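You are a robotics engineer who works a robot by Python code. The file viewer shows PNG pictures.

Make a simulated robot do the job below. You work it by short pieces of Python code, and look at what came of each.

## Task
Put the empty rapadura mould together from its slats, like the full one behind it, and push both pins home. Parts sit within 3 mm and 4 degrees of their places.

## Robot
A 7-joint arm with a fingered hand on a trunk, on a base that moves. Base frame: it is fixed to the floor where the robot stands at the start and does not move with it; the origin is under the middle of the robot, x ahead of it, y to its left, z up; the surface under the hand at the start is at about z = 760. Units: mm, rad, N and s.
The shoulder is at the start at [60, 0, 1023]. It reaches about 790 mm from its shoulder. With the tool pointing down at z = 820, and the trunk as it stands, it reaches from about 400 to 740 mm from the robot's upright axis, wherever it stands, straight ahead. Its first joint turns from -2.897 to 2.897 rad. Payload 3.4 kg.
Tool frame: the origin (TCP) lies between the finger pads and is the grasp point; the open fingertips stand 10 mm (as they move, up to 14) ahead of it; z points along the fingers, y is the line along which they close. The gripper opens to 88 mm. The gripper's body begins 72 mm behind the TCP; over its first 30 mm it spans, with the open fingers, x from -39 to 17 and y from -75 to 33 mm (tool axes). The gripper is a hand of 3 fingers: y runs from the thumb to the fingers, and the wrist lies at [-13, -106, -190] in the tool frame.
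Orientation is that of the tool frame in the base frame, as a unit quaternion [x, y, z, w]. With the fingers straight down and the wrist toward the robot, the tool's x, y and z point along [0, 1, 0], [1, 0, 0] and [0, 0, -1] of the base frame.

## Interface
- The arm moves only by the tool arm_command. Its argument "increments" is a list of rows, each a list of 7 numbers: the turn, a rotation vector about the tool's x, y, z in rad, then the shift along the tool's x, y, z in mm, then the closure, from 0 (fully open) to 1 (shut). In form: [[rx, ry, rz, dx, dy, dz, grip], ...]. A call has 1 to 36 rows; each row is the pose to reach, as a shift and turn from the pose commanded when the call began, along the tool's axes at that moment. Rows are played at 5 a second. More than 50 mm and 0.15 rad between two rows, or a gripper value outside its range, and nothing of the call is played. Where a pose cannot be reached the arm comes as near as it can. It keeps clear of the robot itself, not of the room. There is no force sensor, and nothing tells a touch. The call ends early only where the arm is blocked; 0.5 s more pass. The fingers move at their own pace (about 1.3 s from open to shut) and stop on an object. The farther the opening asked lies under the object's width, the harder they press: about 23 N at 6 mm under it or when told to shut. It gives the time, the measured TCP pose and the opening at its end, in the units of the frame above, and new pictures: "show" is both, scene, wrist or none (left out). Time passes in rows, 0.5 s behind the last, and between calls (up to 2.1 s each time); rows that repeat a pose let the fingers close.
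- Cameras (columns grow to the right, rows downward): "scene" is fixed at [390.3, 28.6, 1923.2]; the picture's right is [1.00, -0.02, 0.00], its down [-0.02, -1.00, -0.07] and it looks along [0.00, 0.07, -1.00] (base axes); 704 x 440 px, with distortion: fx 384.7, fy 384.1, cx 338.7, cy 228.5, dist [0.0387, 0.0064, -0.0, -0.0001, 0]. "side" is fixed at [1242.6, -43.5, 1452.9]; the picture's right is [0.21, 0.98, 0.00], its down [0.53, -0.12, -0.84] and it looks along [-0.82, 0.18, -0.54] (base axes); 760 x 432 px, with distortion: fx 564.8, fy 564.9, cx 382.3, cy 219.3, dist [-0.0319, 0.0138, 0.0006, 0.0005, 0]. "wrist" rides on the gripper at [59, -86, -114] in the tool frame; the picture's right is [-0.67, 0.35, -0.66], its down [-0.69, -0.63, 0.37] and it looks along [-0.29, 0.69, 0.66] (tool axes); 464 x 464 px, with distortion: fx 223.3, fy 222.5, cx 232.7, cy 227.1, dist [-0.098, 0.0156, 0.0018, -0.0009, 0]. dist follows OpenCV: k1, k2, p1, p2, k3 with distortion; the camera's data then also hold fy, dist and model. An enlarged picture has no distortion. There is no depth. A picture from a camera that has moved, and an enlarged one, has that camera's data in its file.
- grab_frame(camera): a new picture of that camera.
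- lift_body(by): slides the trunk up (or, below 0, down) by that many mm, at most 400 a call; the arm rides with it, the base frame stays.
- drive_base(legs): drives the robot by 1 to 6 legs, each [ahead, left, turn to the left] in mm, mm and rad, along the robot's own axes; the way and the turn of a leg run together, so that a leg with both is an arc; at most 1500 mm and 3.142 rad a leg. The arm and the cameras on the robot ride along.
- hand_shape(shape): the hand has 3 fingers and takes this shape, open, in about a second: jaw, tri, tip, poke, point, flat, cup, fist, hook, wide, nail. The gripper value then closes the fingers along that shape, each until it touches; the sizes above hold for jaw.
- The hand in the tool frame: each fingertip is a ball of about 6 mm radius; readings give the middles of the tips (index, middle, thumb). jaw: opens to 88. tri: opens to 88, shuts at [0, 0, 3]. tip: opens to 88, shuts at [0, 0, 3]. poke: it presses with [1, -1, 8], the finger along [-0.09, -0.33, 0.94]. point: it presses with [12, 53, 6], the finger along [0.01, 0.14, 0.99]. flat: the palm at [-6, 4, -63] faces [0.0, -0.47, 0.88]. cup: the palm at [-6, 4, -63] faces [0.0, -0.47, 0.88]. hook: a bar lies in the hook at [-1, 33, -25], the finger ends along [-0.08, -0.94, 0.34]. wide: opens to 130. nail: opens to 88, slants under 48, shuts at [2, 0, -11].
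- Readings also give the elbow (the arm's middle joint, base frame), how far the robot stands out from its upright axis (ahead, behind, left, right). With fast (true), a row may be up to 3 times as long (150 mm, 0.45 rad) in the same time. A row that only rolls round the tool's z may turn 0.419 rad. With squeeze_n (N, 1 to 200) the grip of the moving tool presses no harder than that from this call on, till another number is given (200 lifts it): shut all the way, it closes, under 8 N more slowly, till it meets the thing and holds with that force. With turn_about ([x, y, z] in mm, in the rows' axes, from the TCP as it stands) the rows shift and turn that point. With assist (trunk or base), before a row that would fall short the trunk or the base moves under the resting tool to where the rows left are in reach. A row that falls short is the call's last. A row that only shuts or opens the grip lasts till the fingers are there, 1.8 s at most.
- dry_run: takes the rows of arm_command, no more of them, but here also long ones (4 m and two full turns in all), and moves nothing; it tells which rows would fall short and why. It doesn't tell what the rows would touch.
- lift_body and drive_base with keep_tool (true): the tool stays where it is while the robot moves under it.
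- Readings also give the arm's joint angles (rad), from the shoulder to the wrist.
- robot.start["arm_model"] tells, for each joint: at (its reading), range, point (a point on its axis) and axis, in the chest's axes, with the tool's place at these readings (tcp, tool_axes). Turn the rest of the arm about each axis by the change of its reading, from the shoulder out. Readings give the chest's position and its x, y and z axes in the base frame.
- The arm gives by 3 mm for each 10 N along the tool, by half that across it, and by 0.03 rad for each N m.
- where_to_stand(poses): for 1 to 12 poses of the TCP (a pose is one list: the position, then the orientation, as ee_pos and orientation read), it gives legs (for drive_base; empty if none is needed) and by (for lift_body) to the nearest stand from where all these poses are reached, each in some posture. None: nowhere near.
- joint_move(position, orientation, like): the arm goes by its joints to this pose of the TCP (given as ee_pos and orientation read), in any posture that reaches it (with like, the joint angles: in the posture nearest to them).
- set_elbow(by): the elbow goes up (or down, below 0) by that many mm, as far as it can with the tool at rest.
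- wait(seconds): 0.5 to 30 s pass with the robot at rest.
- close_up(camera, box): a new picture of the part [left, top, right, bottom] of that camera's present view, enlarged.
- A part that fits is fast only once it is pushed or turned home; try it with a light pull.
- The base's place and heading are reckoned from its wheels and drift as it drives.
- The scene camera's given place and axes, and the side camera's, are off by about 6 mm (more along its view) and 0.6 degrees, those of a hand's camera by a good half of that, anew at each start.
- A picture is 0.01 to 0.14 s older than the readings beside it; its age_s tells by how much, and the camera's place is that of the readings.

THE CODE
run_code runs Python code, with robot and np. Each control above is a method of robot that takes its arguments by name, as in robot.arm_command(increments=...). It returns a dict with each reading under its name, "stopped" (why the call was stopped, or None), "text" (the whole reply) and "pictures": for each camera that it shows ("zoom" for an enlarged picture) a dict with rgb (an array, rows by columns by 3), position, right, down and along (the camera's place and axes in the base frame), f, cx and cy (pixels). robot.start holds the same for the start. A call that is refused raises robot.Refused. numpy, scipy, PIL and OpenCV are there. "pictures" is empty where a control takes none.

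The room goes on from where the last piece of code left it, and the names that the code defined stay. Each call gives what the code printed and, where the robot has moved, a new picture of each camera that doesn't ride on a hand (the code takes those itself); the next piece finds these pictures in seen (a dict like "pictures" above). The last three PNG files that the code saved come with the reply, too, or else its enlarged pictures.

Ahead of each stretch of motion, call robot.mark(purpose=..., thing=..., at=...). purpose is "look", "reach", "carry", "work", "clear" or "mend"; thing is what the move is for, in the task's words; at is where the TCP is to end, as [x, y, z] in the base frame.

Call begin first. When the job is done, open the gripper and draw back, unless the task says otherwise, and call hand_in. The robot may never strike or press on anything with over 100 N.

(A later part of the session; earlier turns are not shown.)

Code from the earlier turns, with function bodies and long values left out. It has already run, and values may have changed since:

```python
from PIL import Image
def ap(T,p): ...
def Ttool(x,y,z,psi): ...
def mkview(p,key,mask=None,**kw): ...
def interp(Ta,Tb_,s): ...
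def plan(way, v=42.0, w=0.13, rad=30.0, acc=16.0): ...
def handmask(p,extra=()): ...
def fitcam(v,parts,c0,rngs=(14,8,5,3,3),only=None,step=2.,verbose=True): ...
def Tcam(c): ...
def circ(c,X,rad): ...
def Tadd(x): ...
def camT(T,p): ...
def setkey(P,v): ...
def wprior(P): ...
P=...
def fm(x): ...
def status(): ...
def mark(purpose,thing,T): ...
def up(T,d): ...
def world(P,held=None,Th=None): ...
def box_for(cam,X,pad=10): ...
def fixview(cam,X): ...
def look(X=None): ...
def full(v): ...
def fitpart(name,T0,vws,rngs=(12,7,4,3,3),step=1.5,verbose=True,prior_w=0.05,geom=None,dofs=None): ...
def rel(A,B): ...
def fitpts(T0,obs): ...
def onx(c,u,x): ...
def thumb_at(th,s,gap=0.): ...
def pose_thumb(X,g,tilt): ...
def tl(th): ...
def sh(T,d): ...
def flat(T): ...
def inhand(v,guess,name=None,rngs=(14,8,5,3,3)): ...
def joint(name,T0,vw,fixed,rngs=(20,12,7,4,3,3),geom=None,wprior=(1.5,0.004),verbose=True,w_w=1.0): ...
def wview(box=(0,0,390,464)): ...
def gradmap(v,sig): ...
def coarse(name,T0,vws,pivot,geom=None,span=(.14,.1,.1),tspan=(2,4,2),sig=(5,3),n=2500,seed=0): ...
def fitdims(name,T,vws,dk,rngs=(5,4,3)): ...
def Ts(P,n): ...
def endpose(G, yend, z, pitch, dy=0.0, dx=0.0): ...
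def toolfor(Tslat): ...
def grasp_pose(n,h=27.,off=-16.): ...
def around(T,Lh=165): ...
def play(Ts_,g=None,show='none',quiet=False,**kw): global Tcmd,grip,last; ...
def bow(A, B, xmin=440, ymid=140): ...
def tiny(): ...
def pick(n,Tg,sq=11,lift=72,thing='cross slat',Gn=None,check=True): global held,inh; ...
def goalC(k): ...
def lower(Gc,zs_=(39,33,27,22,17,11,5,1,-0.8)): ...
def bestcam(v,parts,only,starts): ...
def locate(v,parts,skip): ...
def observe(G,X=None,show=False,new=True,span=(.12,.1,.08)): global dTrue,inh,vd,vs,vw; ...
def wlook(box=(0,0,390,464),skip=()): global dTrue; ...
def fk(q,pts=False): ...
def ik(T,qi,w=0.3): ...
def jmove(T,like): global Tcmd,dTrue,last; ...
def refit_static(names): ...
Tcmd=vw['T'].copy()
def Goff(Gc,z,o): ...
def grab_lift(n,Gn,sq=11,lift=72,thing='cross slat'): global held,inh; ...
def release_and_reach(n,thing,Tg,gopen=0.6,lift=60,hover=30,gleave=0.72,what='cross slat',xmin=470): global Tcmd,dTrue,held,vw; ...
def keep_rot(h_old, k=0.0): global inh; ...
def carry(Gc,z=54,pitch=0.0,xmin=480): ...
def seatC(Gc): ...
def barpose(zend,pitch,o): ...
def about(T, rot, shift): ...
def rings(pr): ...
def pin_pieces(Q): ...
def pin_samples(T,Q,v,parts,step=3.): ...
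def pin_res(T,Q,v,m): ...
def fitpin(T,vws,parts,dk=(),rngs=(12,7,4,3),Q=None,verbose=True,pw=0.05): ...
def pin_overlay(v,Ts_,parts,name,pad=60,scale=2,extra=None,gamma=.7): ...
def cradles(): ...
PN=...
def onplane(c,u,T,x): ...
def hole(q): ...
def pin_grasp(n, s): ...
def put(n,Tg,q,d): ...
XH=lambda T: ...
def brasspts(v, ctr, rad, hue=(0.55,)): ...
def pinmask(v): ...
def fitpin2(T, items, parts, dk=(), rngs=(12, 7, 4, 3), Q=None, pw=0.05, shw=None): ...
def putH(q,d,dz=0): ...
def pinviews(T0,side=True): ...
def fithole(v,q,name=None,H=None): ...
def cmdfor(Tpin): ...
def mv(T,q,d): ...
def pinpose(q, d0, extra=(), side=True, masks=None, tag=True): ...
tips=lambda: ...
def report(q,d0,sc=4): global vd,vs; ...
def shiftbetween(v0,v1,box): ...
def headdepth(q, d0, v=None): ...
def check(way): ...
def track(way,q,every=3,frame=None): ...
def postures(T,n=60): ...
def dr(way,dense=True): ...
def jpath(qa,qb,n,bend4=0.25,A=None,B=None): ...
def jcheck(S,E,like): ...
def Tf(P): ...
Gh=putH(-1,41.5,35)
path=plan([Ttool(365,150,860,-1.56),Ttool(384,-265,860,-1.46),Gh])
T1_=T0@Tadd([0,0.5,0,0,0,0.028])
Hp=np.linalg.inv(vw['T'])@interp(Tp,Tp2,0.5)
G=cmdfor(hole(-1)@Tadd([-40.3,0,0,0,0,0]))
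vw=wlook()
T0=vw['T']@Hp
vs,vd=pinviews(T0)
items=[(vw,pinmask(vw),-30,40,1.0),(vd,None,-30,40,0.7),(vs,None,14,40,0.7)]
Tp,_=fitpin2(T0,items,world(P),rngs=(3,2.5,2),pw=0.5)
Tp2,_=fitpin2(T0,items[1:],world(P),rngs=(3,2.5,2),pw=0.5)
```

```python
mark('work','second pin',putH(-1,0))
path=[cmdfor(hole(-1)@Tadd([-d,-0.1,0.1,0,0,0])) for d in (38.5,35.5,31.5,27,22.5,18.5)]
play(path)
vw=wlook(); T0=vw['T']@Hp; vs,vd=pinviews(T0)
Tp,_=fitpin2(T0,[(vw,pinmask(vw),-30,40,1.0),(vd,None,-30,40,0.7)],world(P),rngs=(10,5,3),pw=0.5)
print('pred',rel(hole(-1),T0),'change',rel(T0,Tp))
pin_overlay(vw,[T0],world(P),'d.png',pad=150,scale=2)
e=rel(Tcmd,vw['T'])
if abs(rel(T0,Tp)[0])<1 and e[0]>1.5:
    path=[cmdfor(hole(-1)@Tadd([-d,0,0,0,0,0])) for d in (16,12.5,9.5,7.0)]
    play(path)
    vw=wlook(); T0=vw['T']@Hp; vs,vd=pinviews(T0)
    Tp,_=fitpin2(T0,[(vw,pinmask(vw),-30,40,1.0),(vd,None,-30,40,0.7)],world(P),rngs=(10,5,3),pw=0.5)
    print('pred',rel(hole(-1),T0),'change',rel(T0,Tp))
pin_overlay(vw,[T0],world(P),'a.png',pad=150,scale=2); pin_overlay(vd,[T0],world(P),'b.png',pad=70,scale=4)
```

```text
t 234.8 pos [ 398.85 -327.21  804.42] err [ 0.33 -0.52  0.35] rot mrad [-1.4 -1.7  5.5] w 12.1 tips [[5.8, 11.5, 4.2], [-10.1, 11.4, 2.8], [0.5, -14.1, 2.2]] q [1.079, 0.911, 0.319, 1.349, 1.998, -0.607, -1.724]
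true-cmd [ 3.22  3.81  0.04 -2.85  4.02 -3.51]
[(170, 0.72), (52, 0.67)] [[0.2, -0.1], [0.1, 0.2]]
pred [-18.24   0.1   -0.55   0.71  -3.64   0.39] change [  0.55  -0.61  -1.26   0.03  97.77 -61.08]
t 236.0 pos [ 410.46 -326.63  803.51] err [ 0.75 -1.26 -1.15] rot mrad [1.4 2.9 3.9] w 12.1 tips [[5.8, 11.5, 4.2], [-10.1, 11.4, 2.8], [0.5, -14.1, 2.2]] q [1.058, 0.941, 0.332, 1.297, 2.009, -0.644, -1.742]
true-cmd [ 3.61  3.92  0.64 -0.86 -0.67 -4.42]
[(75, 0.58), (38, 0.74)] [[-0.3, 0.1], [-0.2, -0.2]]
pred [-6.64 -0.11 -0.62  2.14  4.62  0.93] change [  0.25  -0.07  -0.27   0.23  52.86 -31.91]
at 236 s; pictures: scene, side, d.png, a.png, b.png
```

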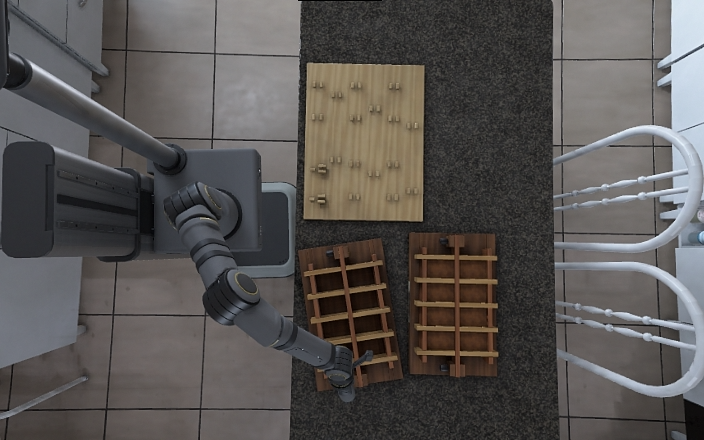

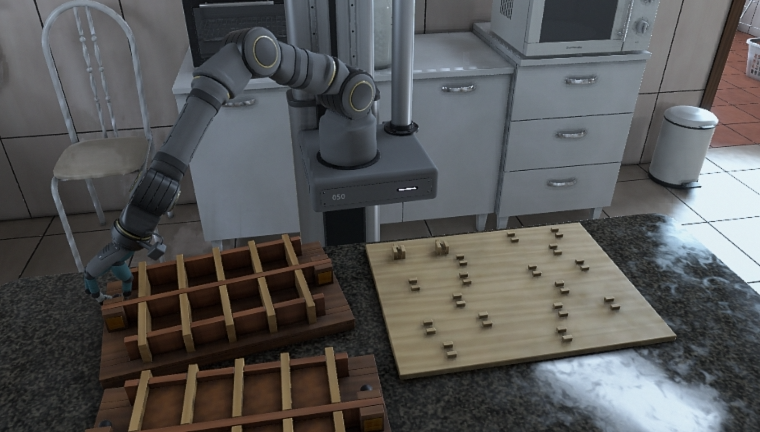

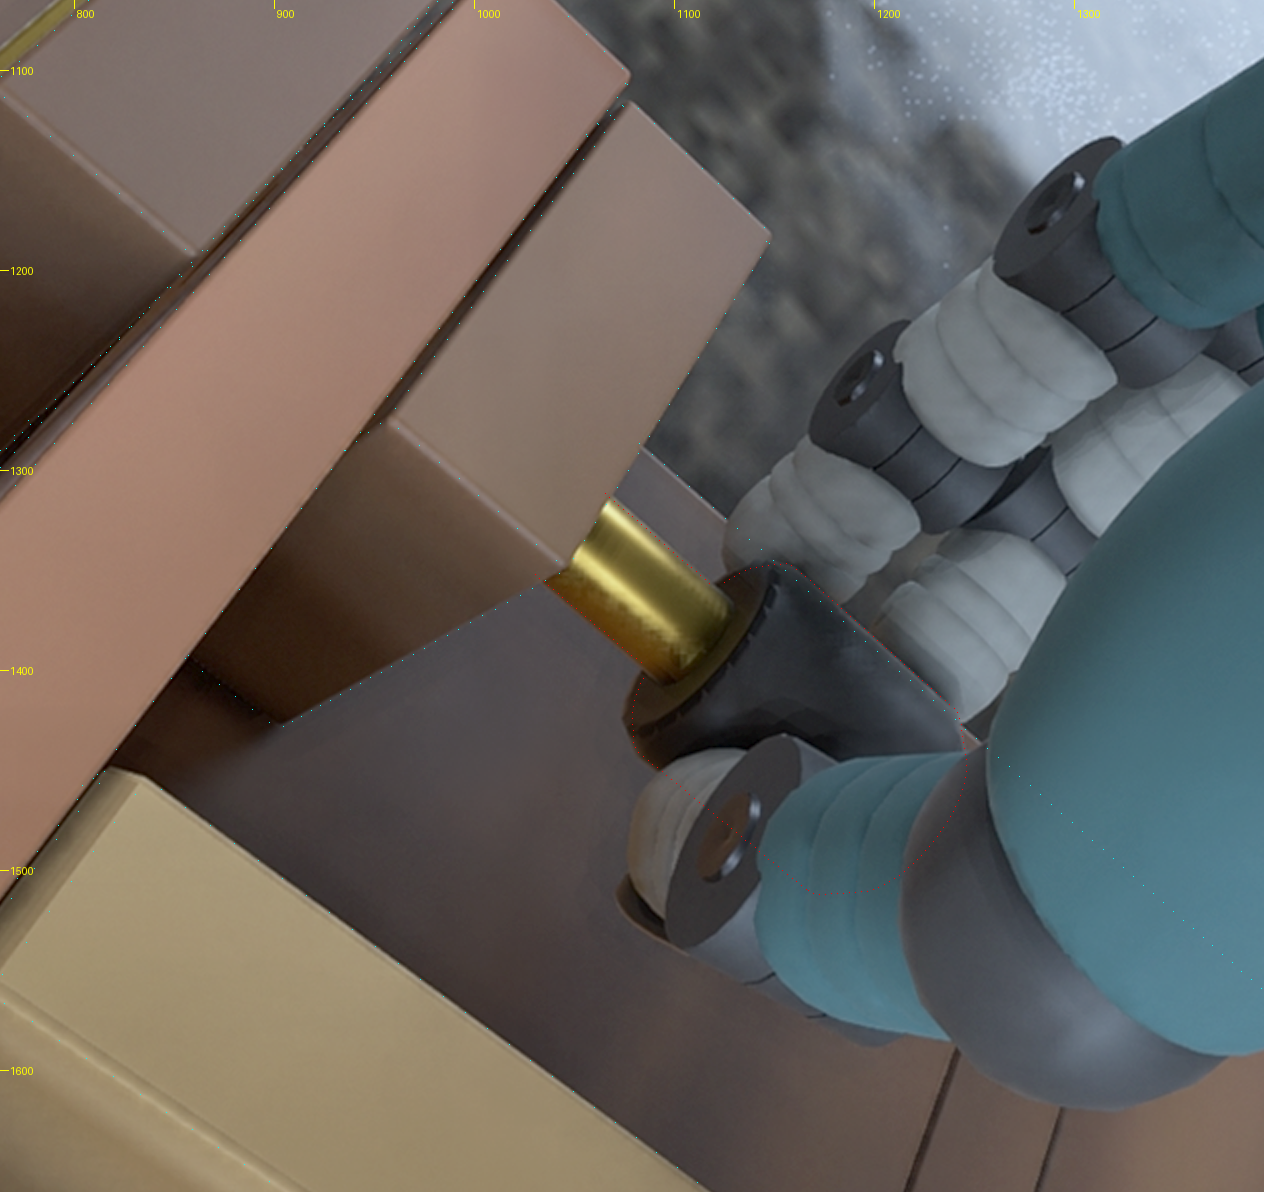

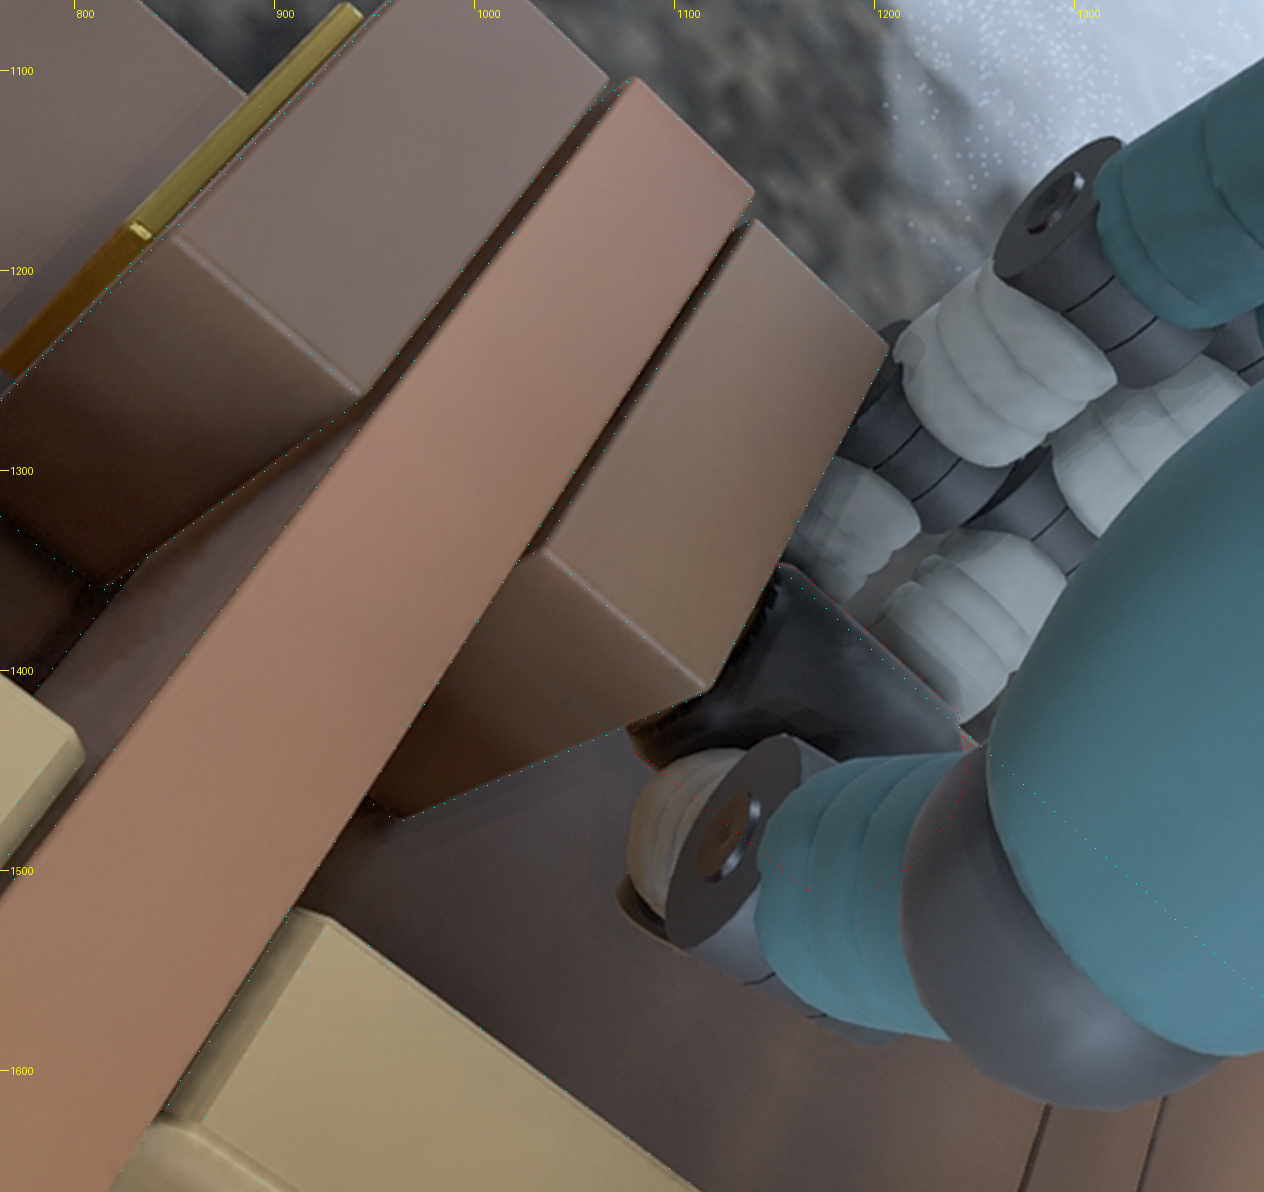

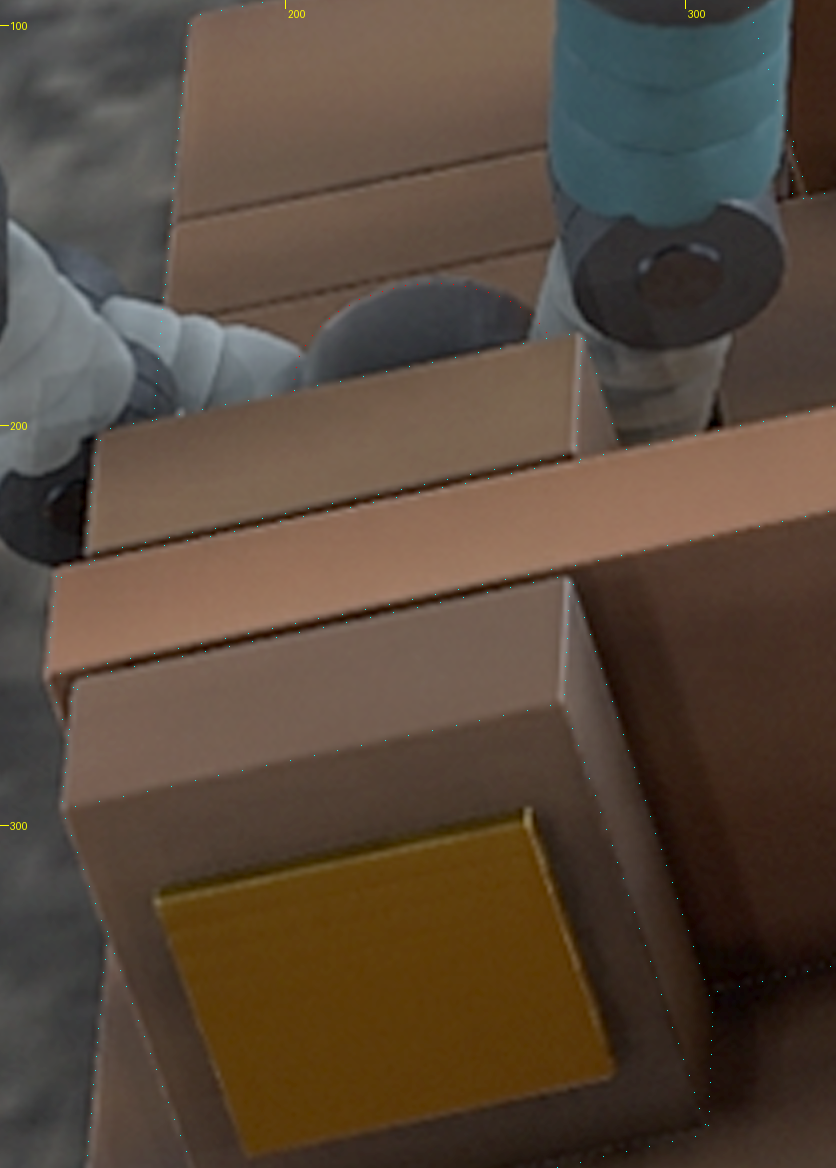

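```python
A=Tcmd.copy(); print((np.linalg.inv(hole(-1))@vw['T'])[:3,3])
mark('work','second pin',mv(A,-1,[-19,3.4,-1.3]))
path=[A,mv(A,-1,[-5,0.3,0]),mv(A,-1,[-15,0.6,-0.4]),mv(A,-1,[-25,0.9,-0.9]),mv(A,-1,[-29.5,2.0,-1.3]),mv(A,-1,[-29.5,3.4,-1.3]),mv(A,-1,[-29,3.4,-1.3]),mv(A,-1,[-28,3.4,-1.3])]
play(path,g=[0.74,0.74,0.74,0.74,0.82,0.97,0.99,0.99])
vw=wlook(); report(-1,6.4)
```

```text
[-13.73  -1.42   4.  ]
t 239.6 pos [ 381.26 -324.67  803.94] err [-0.24  0.82  0.58] rot mrad [-0.6  2.8  3.9] w 0.0 tips [[5.1, 1.7, 2.7], [-9.3, 1.6, 2.7], [-1.5, -3.3, 1.6]] q [1.103, 0.873, 0.307, 1.419, 1.977, -0.576, -1.705]
true-cmd [ 2.9   3.96  0.03 -1.16 -0.56 -5.01]
tool in hole frame [-42.44   1.97   3.3 ] tips [[-37.4, 0.1, 0.6], [-51.8, 0.7, 0.5], [-43.8, 5.3, 1.7]]
at 245 s; pictures: scene, side, a.png, b.png, c.png
```

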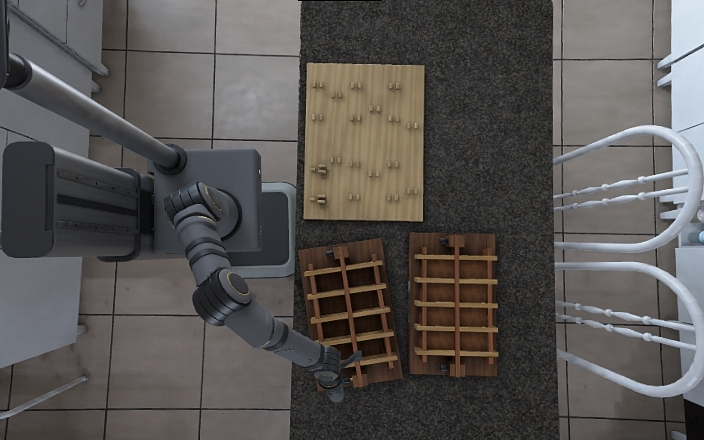

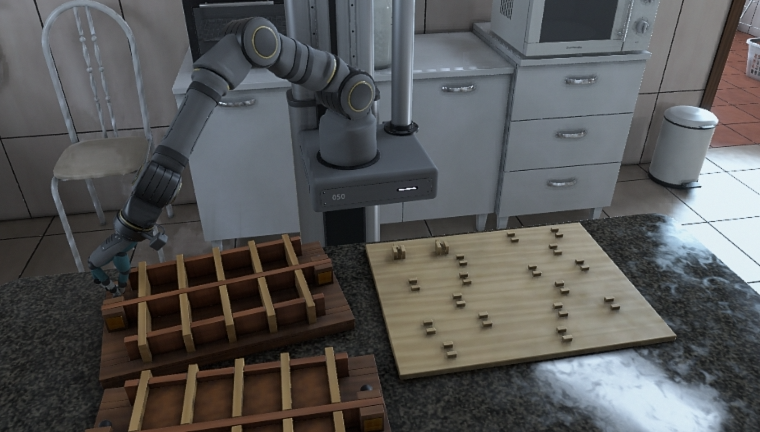

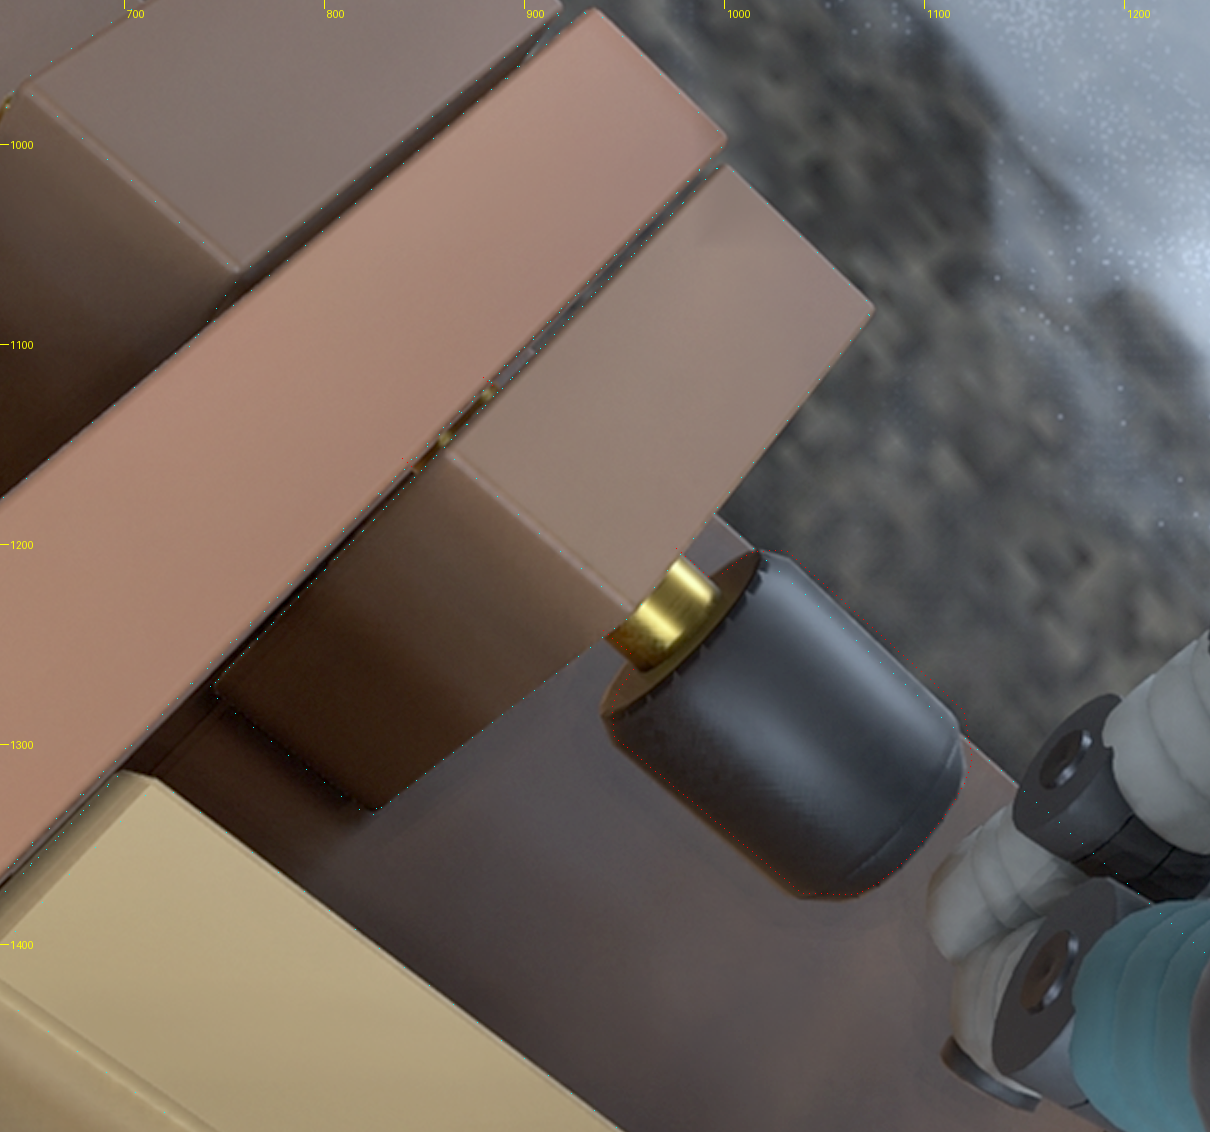

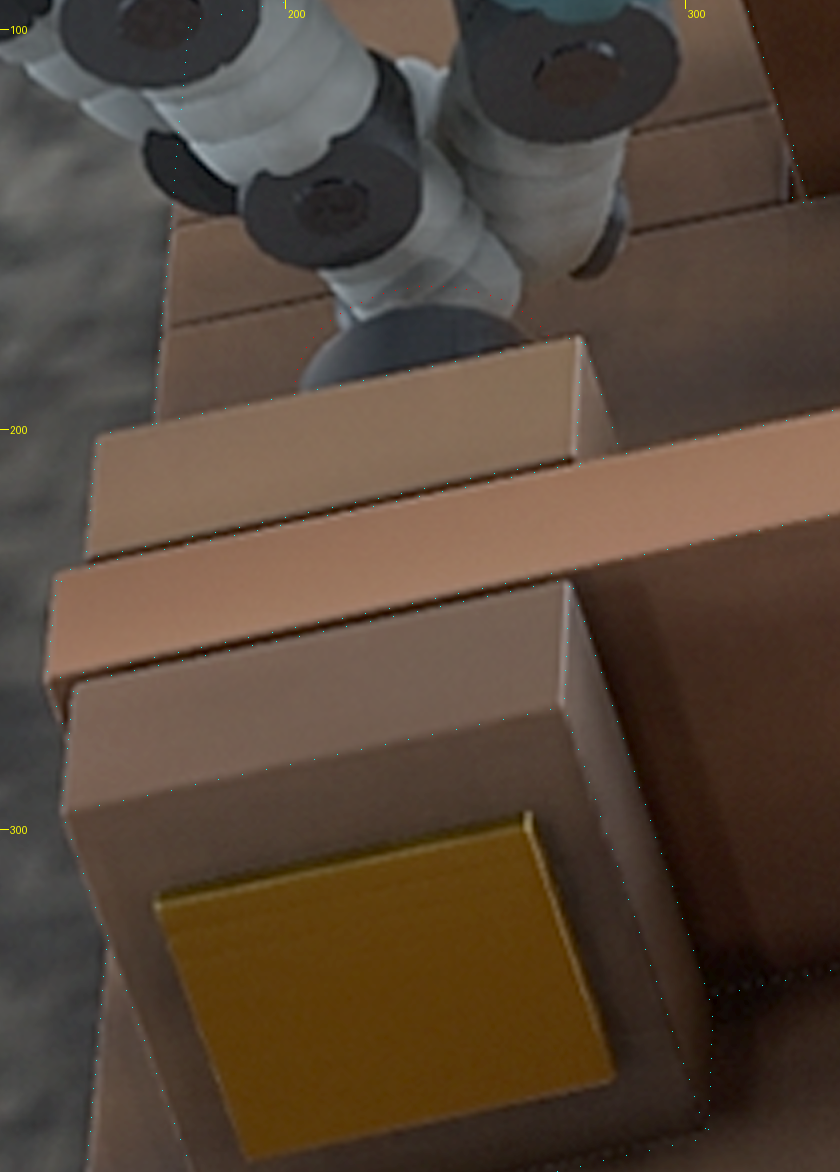

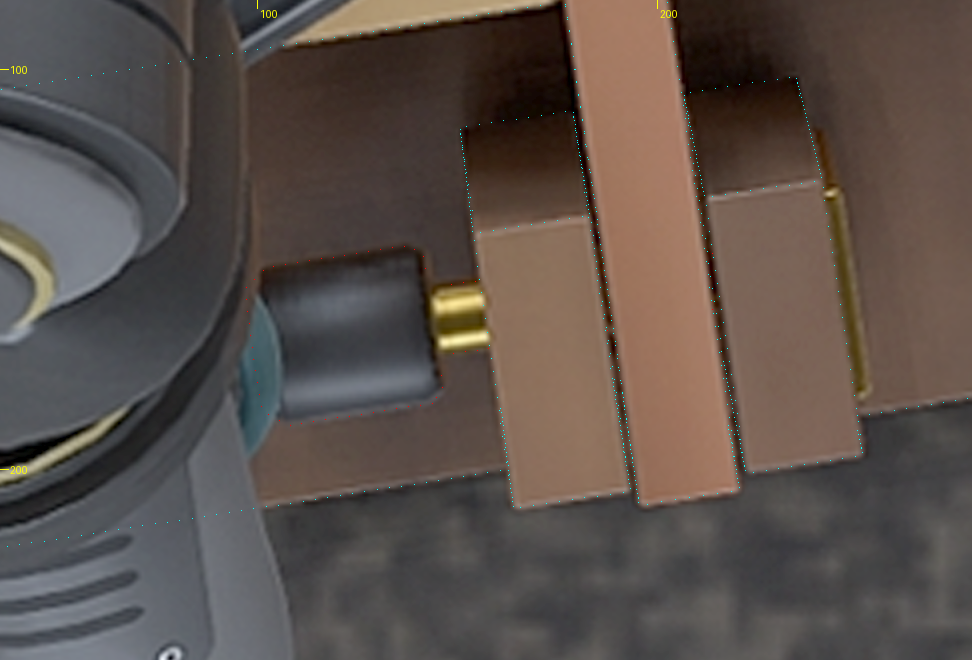

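```python
A=Tcmd.copy()
play([mv(A,-1,[x,0,z]) for x,z in ((2,-0.5),(4.5,-0.8),(7,-0.8),(9,-0.8),(10.7,-0.8),(12.2,-0.8),(13.2,-0.8))])
vw=wlook(); report(-1,0)
Tq,_=fitpin2(hole(-1)@Tadd([-0.5,0,-1,0,0,0]),[(vs,None,-12,-1,0.3),(vw,pinmask(vw),-30,-1,0.3),(vd,None,-30,-1,0.5)],world(P),rngs=(5,4,3,2),pw=0.1); print(rel(hole(-1),Tq))
```

```text
t 248.9 pos [ 392.56 -324.59  802.13] err [-2.04 -0.75 -0.43] rot mrad [-0.6  2.8  1.9] w 0.0 tips [[5.1, 1.7, 2.7], [-9.3, 1.6, 2.7], [-0.6, -3.7, 1.9]] q [1.082, 0.899, 0.316, 1.377, 1.983, -0.604, -1.707]
true-cmd [ 1.35  3.66 -0.03 -1.56 -1.33 -2.87]
tool in hole frame [-30.78   2.33   2.56] tips [[-25.7, 0.5, -0.1], [-40.1, 1.0, -0.2], [-31.2, 6.0, 0.7]]
[(22, 0.27), (168, 0.22), (23, 0.24)] [[0.0, 0.0], [0.0, 0.0], [0.0, 0.0]]
[-0.77 -0.75 -1.19  0.02 23.3   9.96]
at 249 s; pictures: scene, side, a.png, b.png, c.png
```

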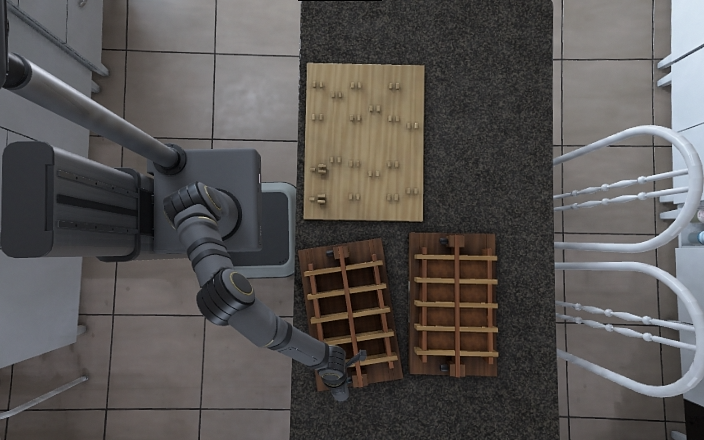

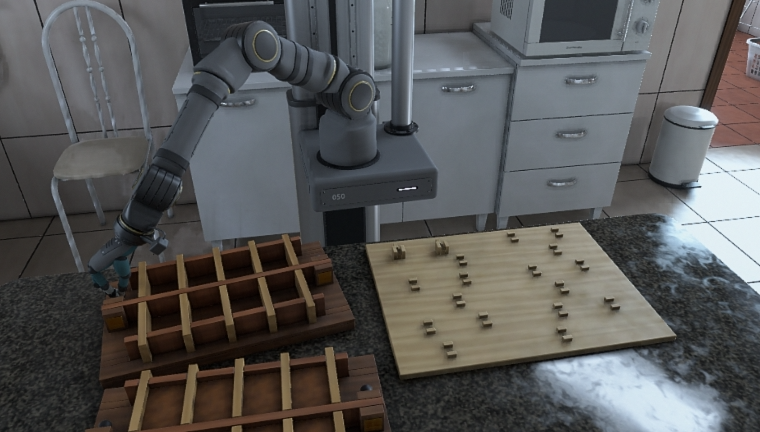

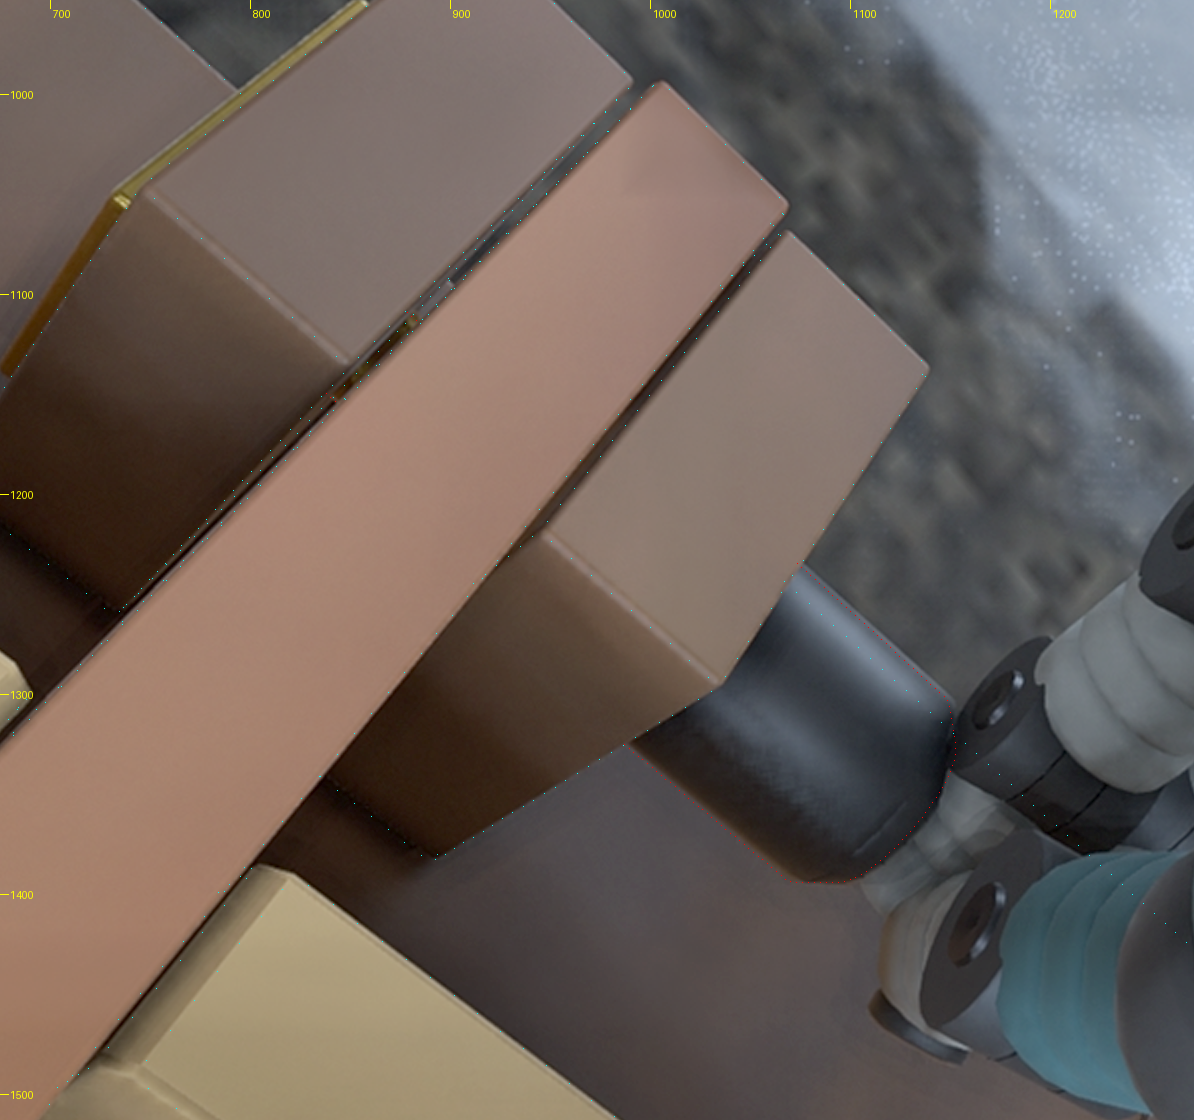

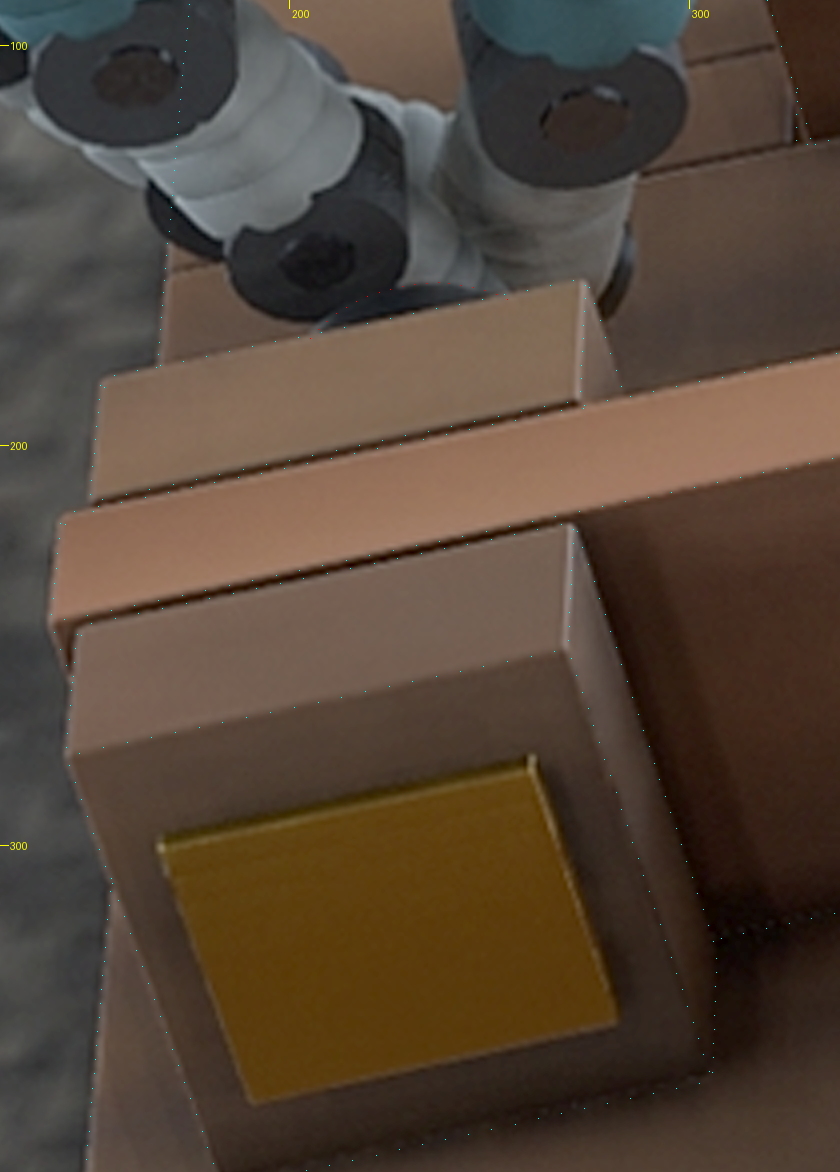

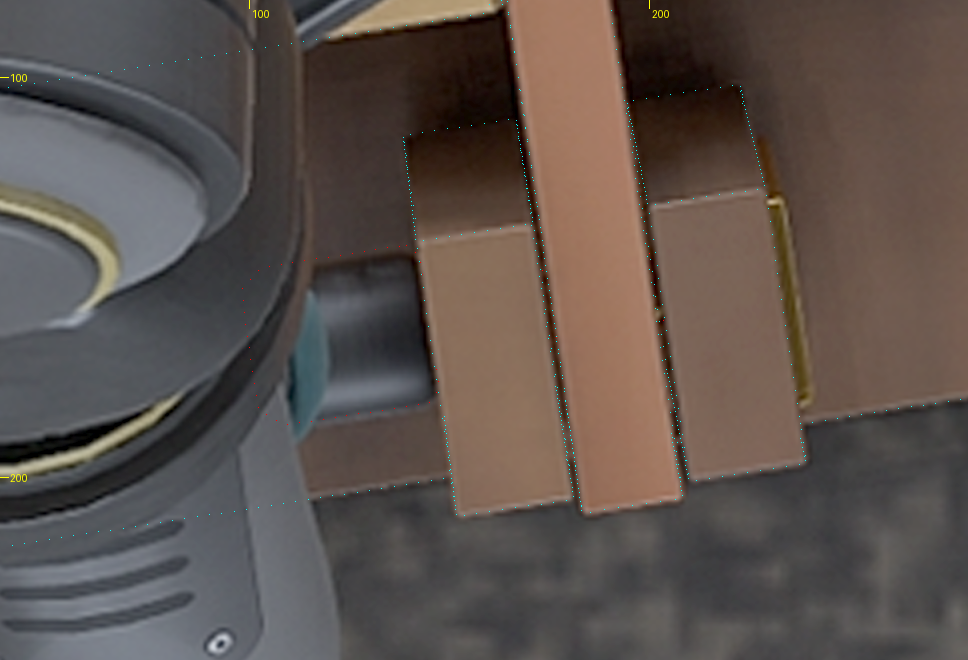

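```python
A=mv(Tcmd,-1,[2.2,0,0])
play([mv(Tcmd,-1,[1.2,0,0]),A])
vw=wlook(); T0,vs,vd=pinpose(-1,0)
def fitq(q,d,y=0):
    T,_=fitpin2(hole(q)@Tadd([-d,y,-1,0,0,0]),[(vw,pinmask(vw),-30,-1,0.3),(vd,None,-30,-1,0.5)],world(P),rngs=(6,4,3,2),pw=0.3); return T
print('pressed',rel(hole(-1),fitq(-1,0.7,-0.7)))
mark('work','second pin',mv(A,-1,[13.7,-4,-0.4]))
path=[mv(A,-1,[-3,0,0]),mv(A,-1,[-6.5,-1,-0.2]),mv(A,-1,[-6.5,-3,-0.4]),mv(A,-1,[-6,-4,-0.4]),mv(A,-1,[0,-4,-0.4]),mv(A,-1,[7.5,-4,-0.4]),mv(A,-1,[12,-4,-0.4]),mv(A,-1,[13.7,-4,-0.4])]
play(path,g=[0.99,0.85,0.73,0.73,0.73,0.73,0.73,0.73])
play([Tcmd],g=1.0,squeeze_n=2)
vw=wlook(); report(-1,0); vw_prev,vd_prev=vw,vd
Image.open('a.png').save('d.png'); Image.open('b.png').save('e.png')
A=Tcmd.copy()
play([mv(A,-1,[-1,0,0]),mv(A,-1,[-2,0,0]),mv(A,-1,[-3,0,0])])
vw=wlook(); report(-1,0)
def side2(a,b,name):
    a=Image.open(a); b=Image.open(b); I=Image.new('RGB',(a.width+b.width,max(a.height,b.height))); I.paste(a,(0,0)); I.paste(b,(a.width,0)); I.save(name)
side2('d.png','a.png','f.png'); side2('e.png','b.png','g.png')
```

```text
t 249.7 pos [ 391.46 -325.19  803.03] err [-5.33 -1.62  0.47] rot mrad [ 3.3  4.9 -2.1] w 0.0 tips [[6.7, 1.4, 2.2], [-9.3, 1.6, 2.7], [-1.2, -3.1, 2.2]] q [1.08, 0.902, 0.316, 1.372, 1.984, -0.611, -1.709]
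true-cmd [-1.59  4.57  0.24 -1.51 -4.28  1.04]
[(163, 0.56), (22, 0.33)] [[0.0, -0.0], [0.0, 0.1]]
pressed [-0.86 -0.75 -1.63 -0.06 49.71 17.51]
t 251.7 pos [ 411.95 -325.93  801.81] err [ 1.08 -0.1  -0.35] rot mrad [1.4 2.9 3.9] w 24.8 tips [[4.7, 17.8, 4.6], [-8.9, 18.1, 3.0], [0.0, -19.6, 2.5]] q [1.058, 0.949, 0.335, 1.292, 1.998, -0.646, -1.737]
t 253.0 pos [ 412.15 -325.93  801.61] err [ 1.28 -0.1  -0.55] rot mrad [1.4 2.9 3.9] w 16.2 tips [[6.0, 12.6, 3.2], [-8.9, 11.1, 3.3], [0.2, -14.4, 1.7]] q [1.058, 0.949, 0.335, 1.29, 1.998, -0.646, -1.737]
true-cmd [ 3.65  3.46  0.53 -1.12 -0.67 -3.93]
tool in hole frame [-12.58  -1.57   1.61] tips [[-7.0, -14.4, -1.6], [-21.8, -12.4, -1.8], [-11.9, 12.8, -0.1]]
t 254.0 pos [ 407.16 -325.62  802.82] err [-0.74  0.58  0.66] rot mrad [-0.6  2.8  1.9] w 14.5 tips [[6.0, 12.6, 3.2], [-8.9, 11.1, 3.3], [0.1, -17.2, 2.8]] q [1.063, 0.942, 0.333, 1.302, 1.997, -0.641, -1.733]
true-cmd [ 3.8   3.48  0.36 -1.23 -0.84 -3.51]
tool in hole frame [-15.43  -1.59   1.78] tips [[-9.8, -14.4, -1.4], [-24.7, -12.4, -1.6], [-14.7, 15.6, -1.0]]
at 254 s; pictures: scene, side, b.png, c.png, g.png
```

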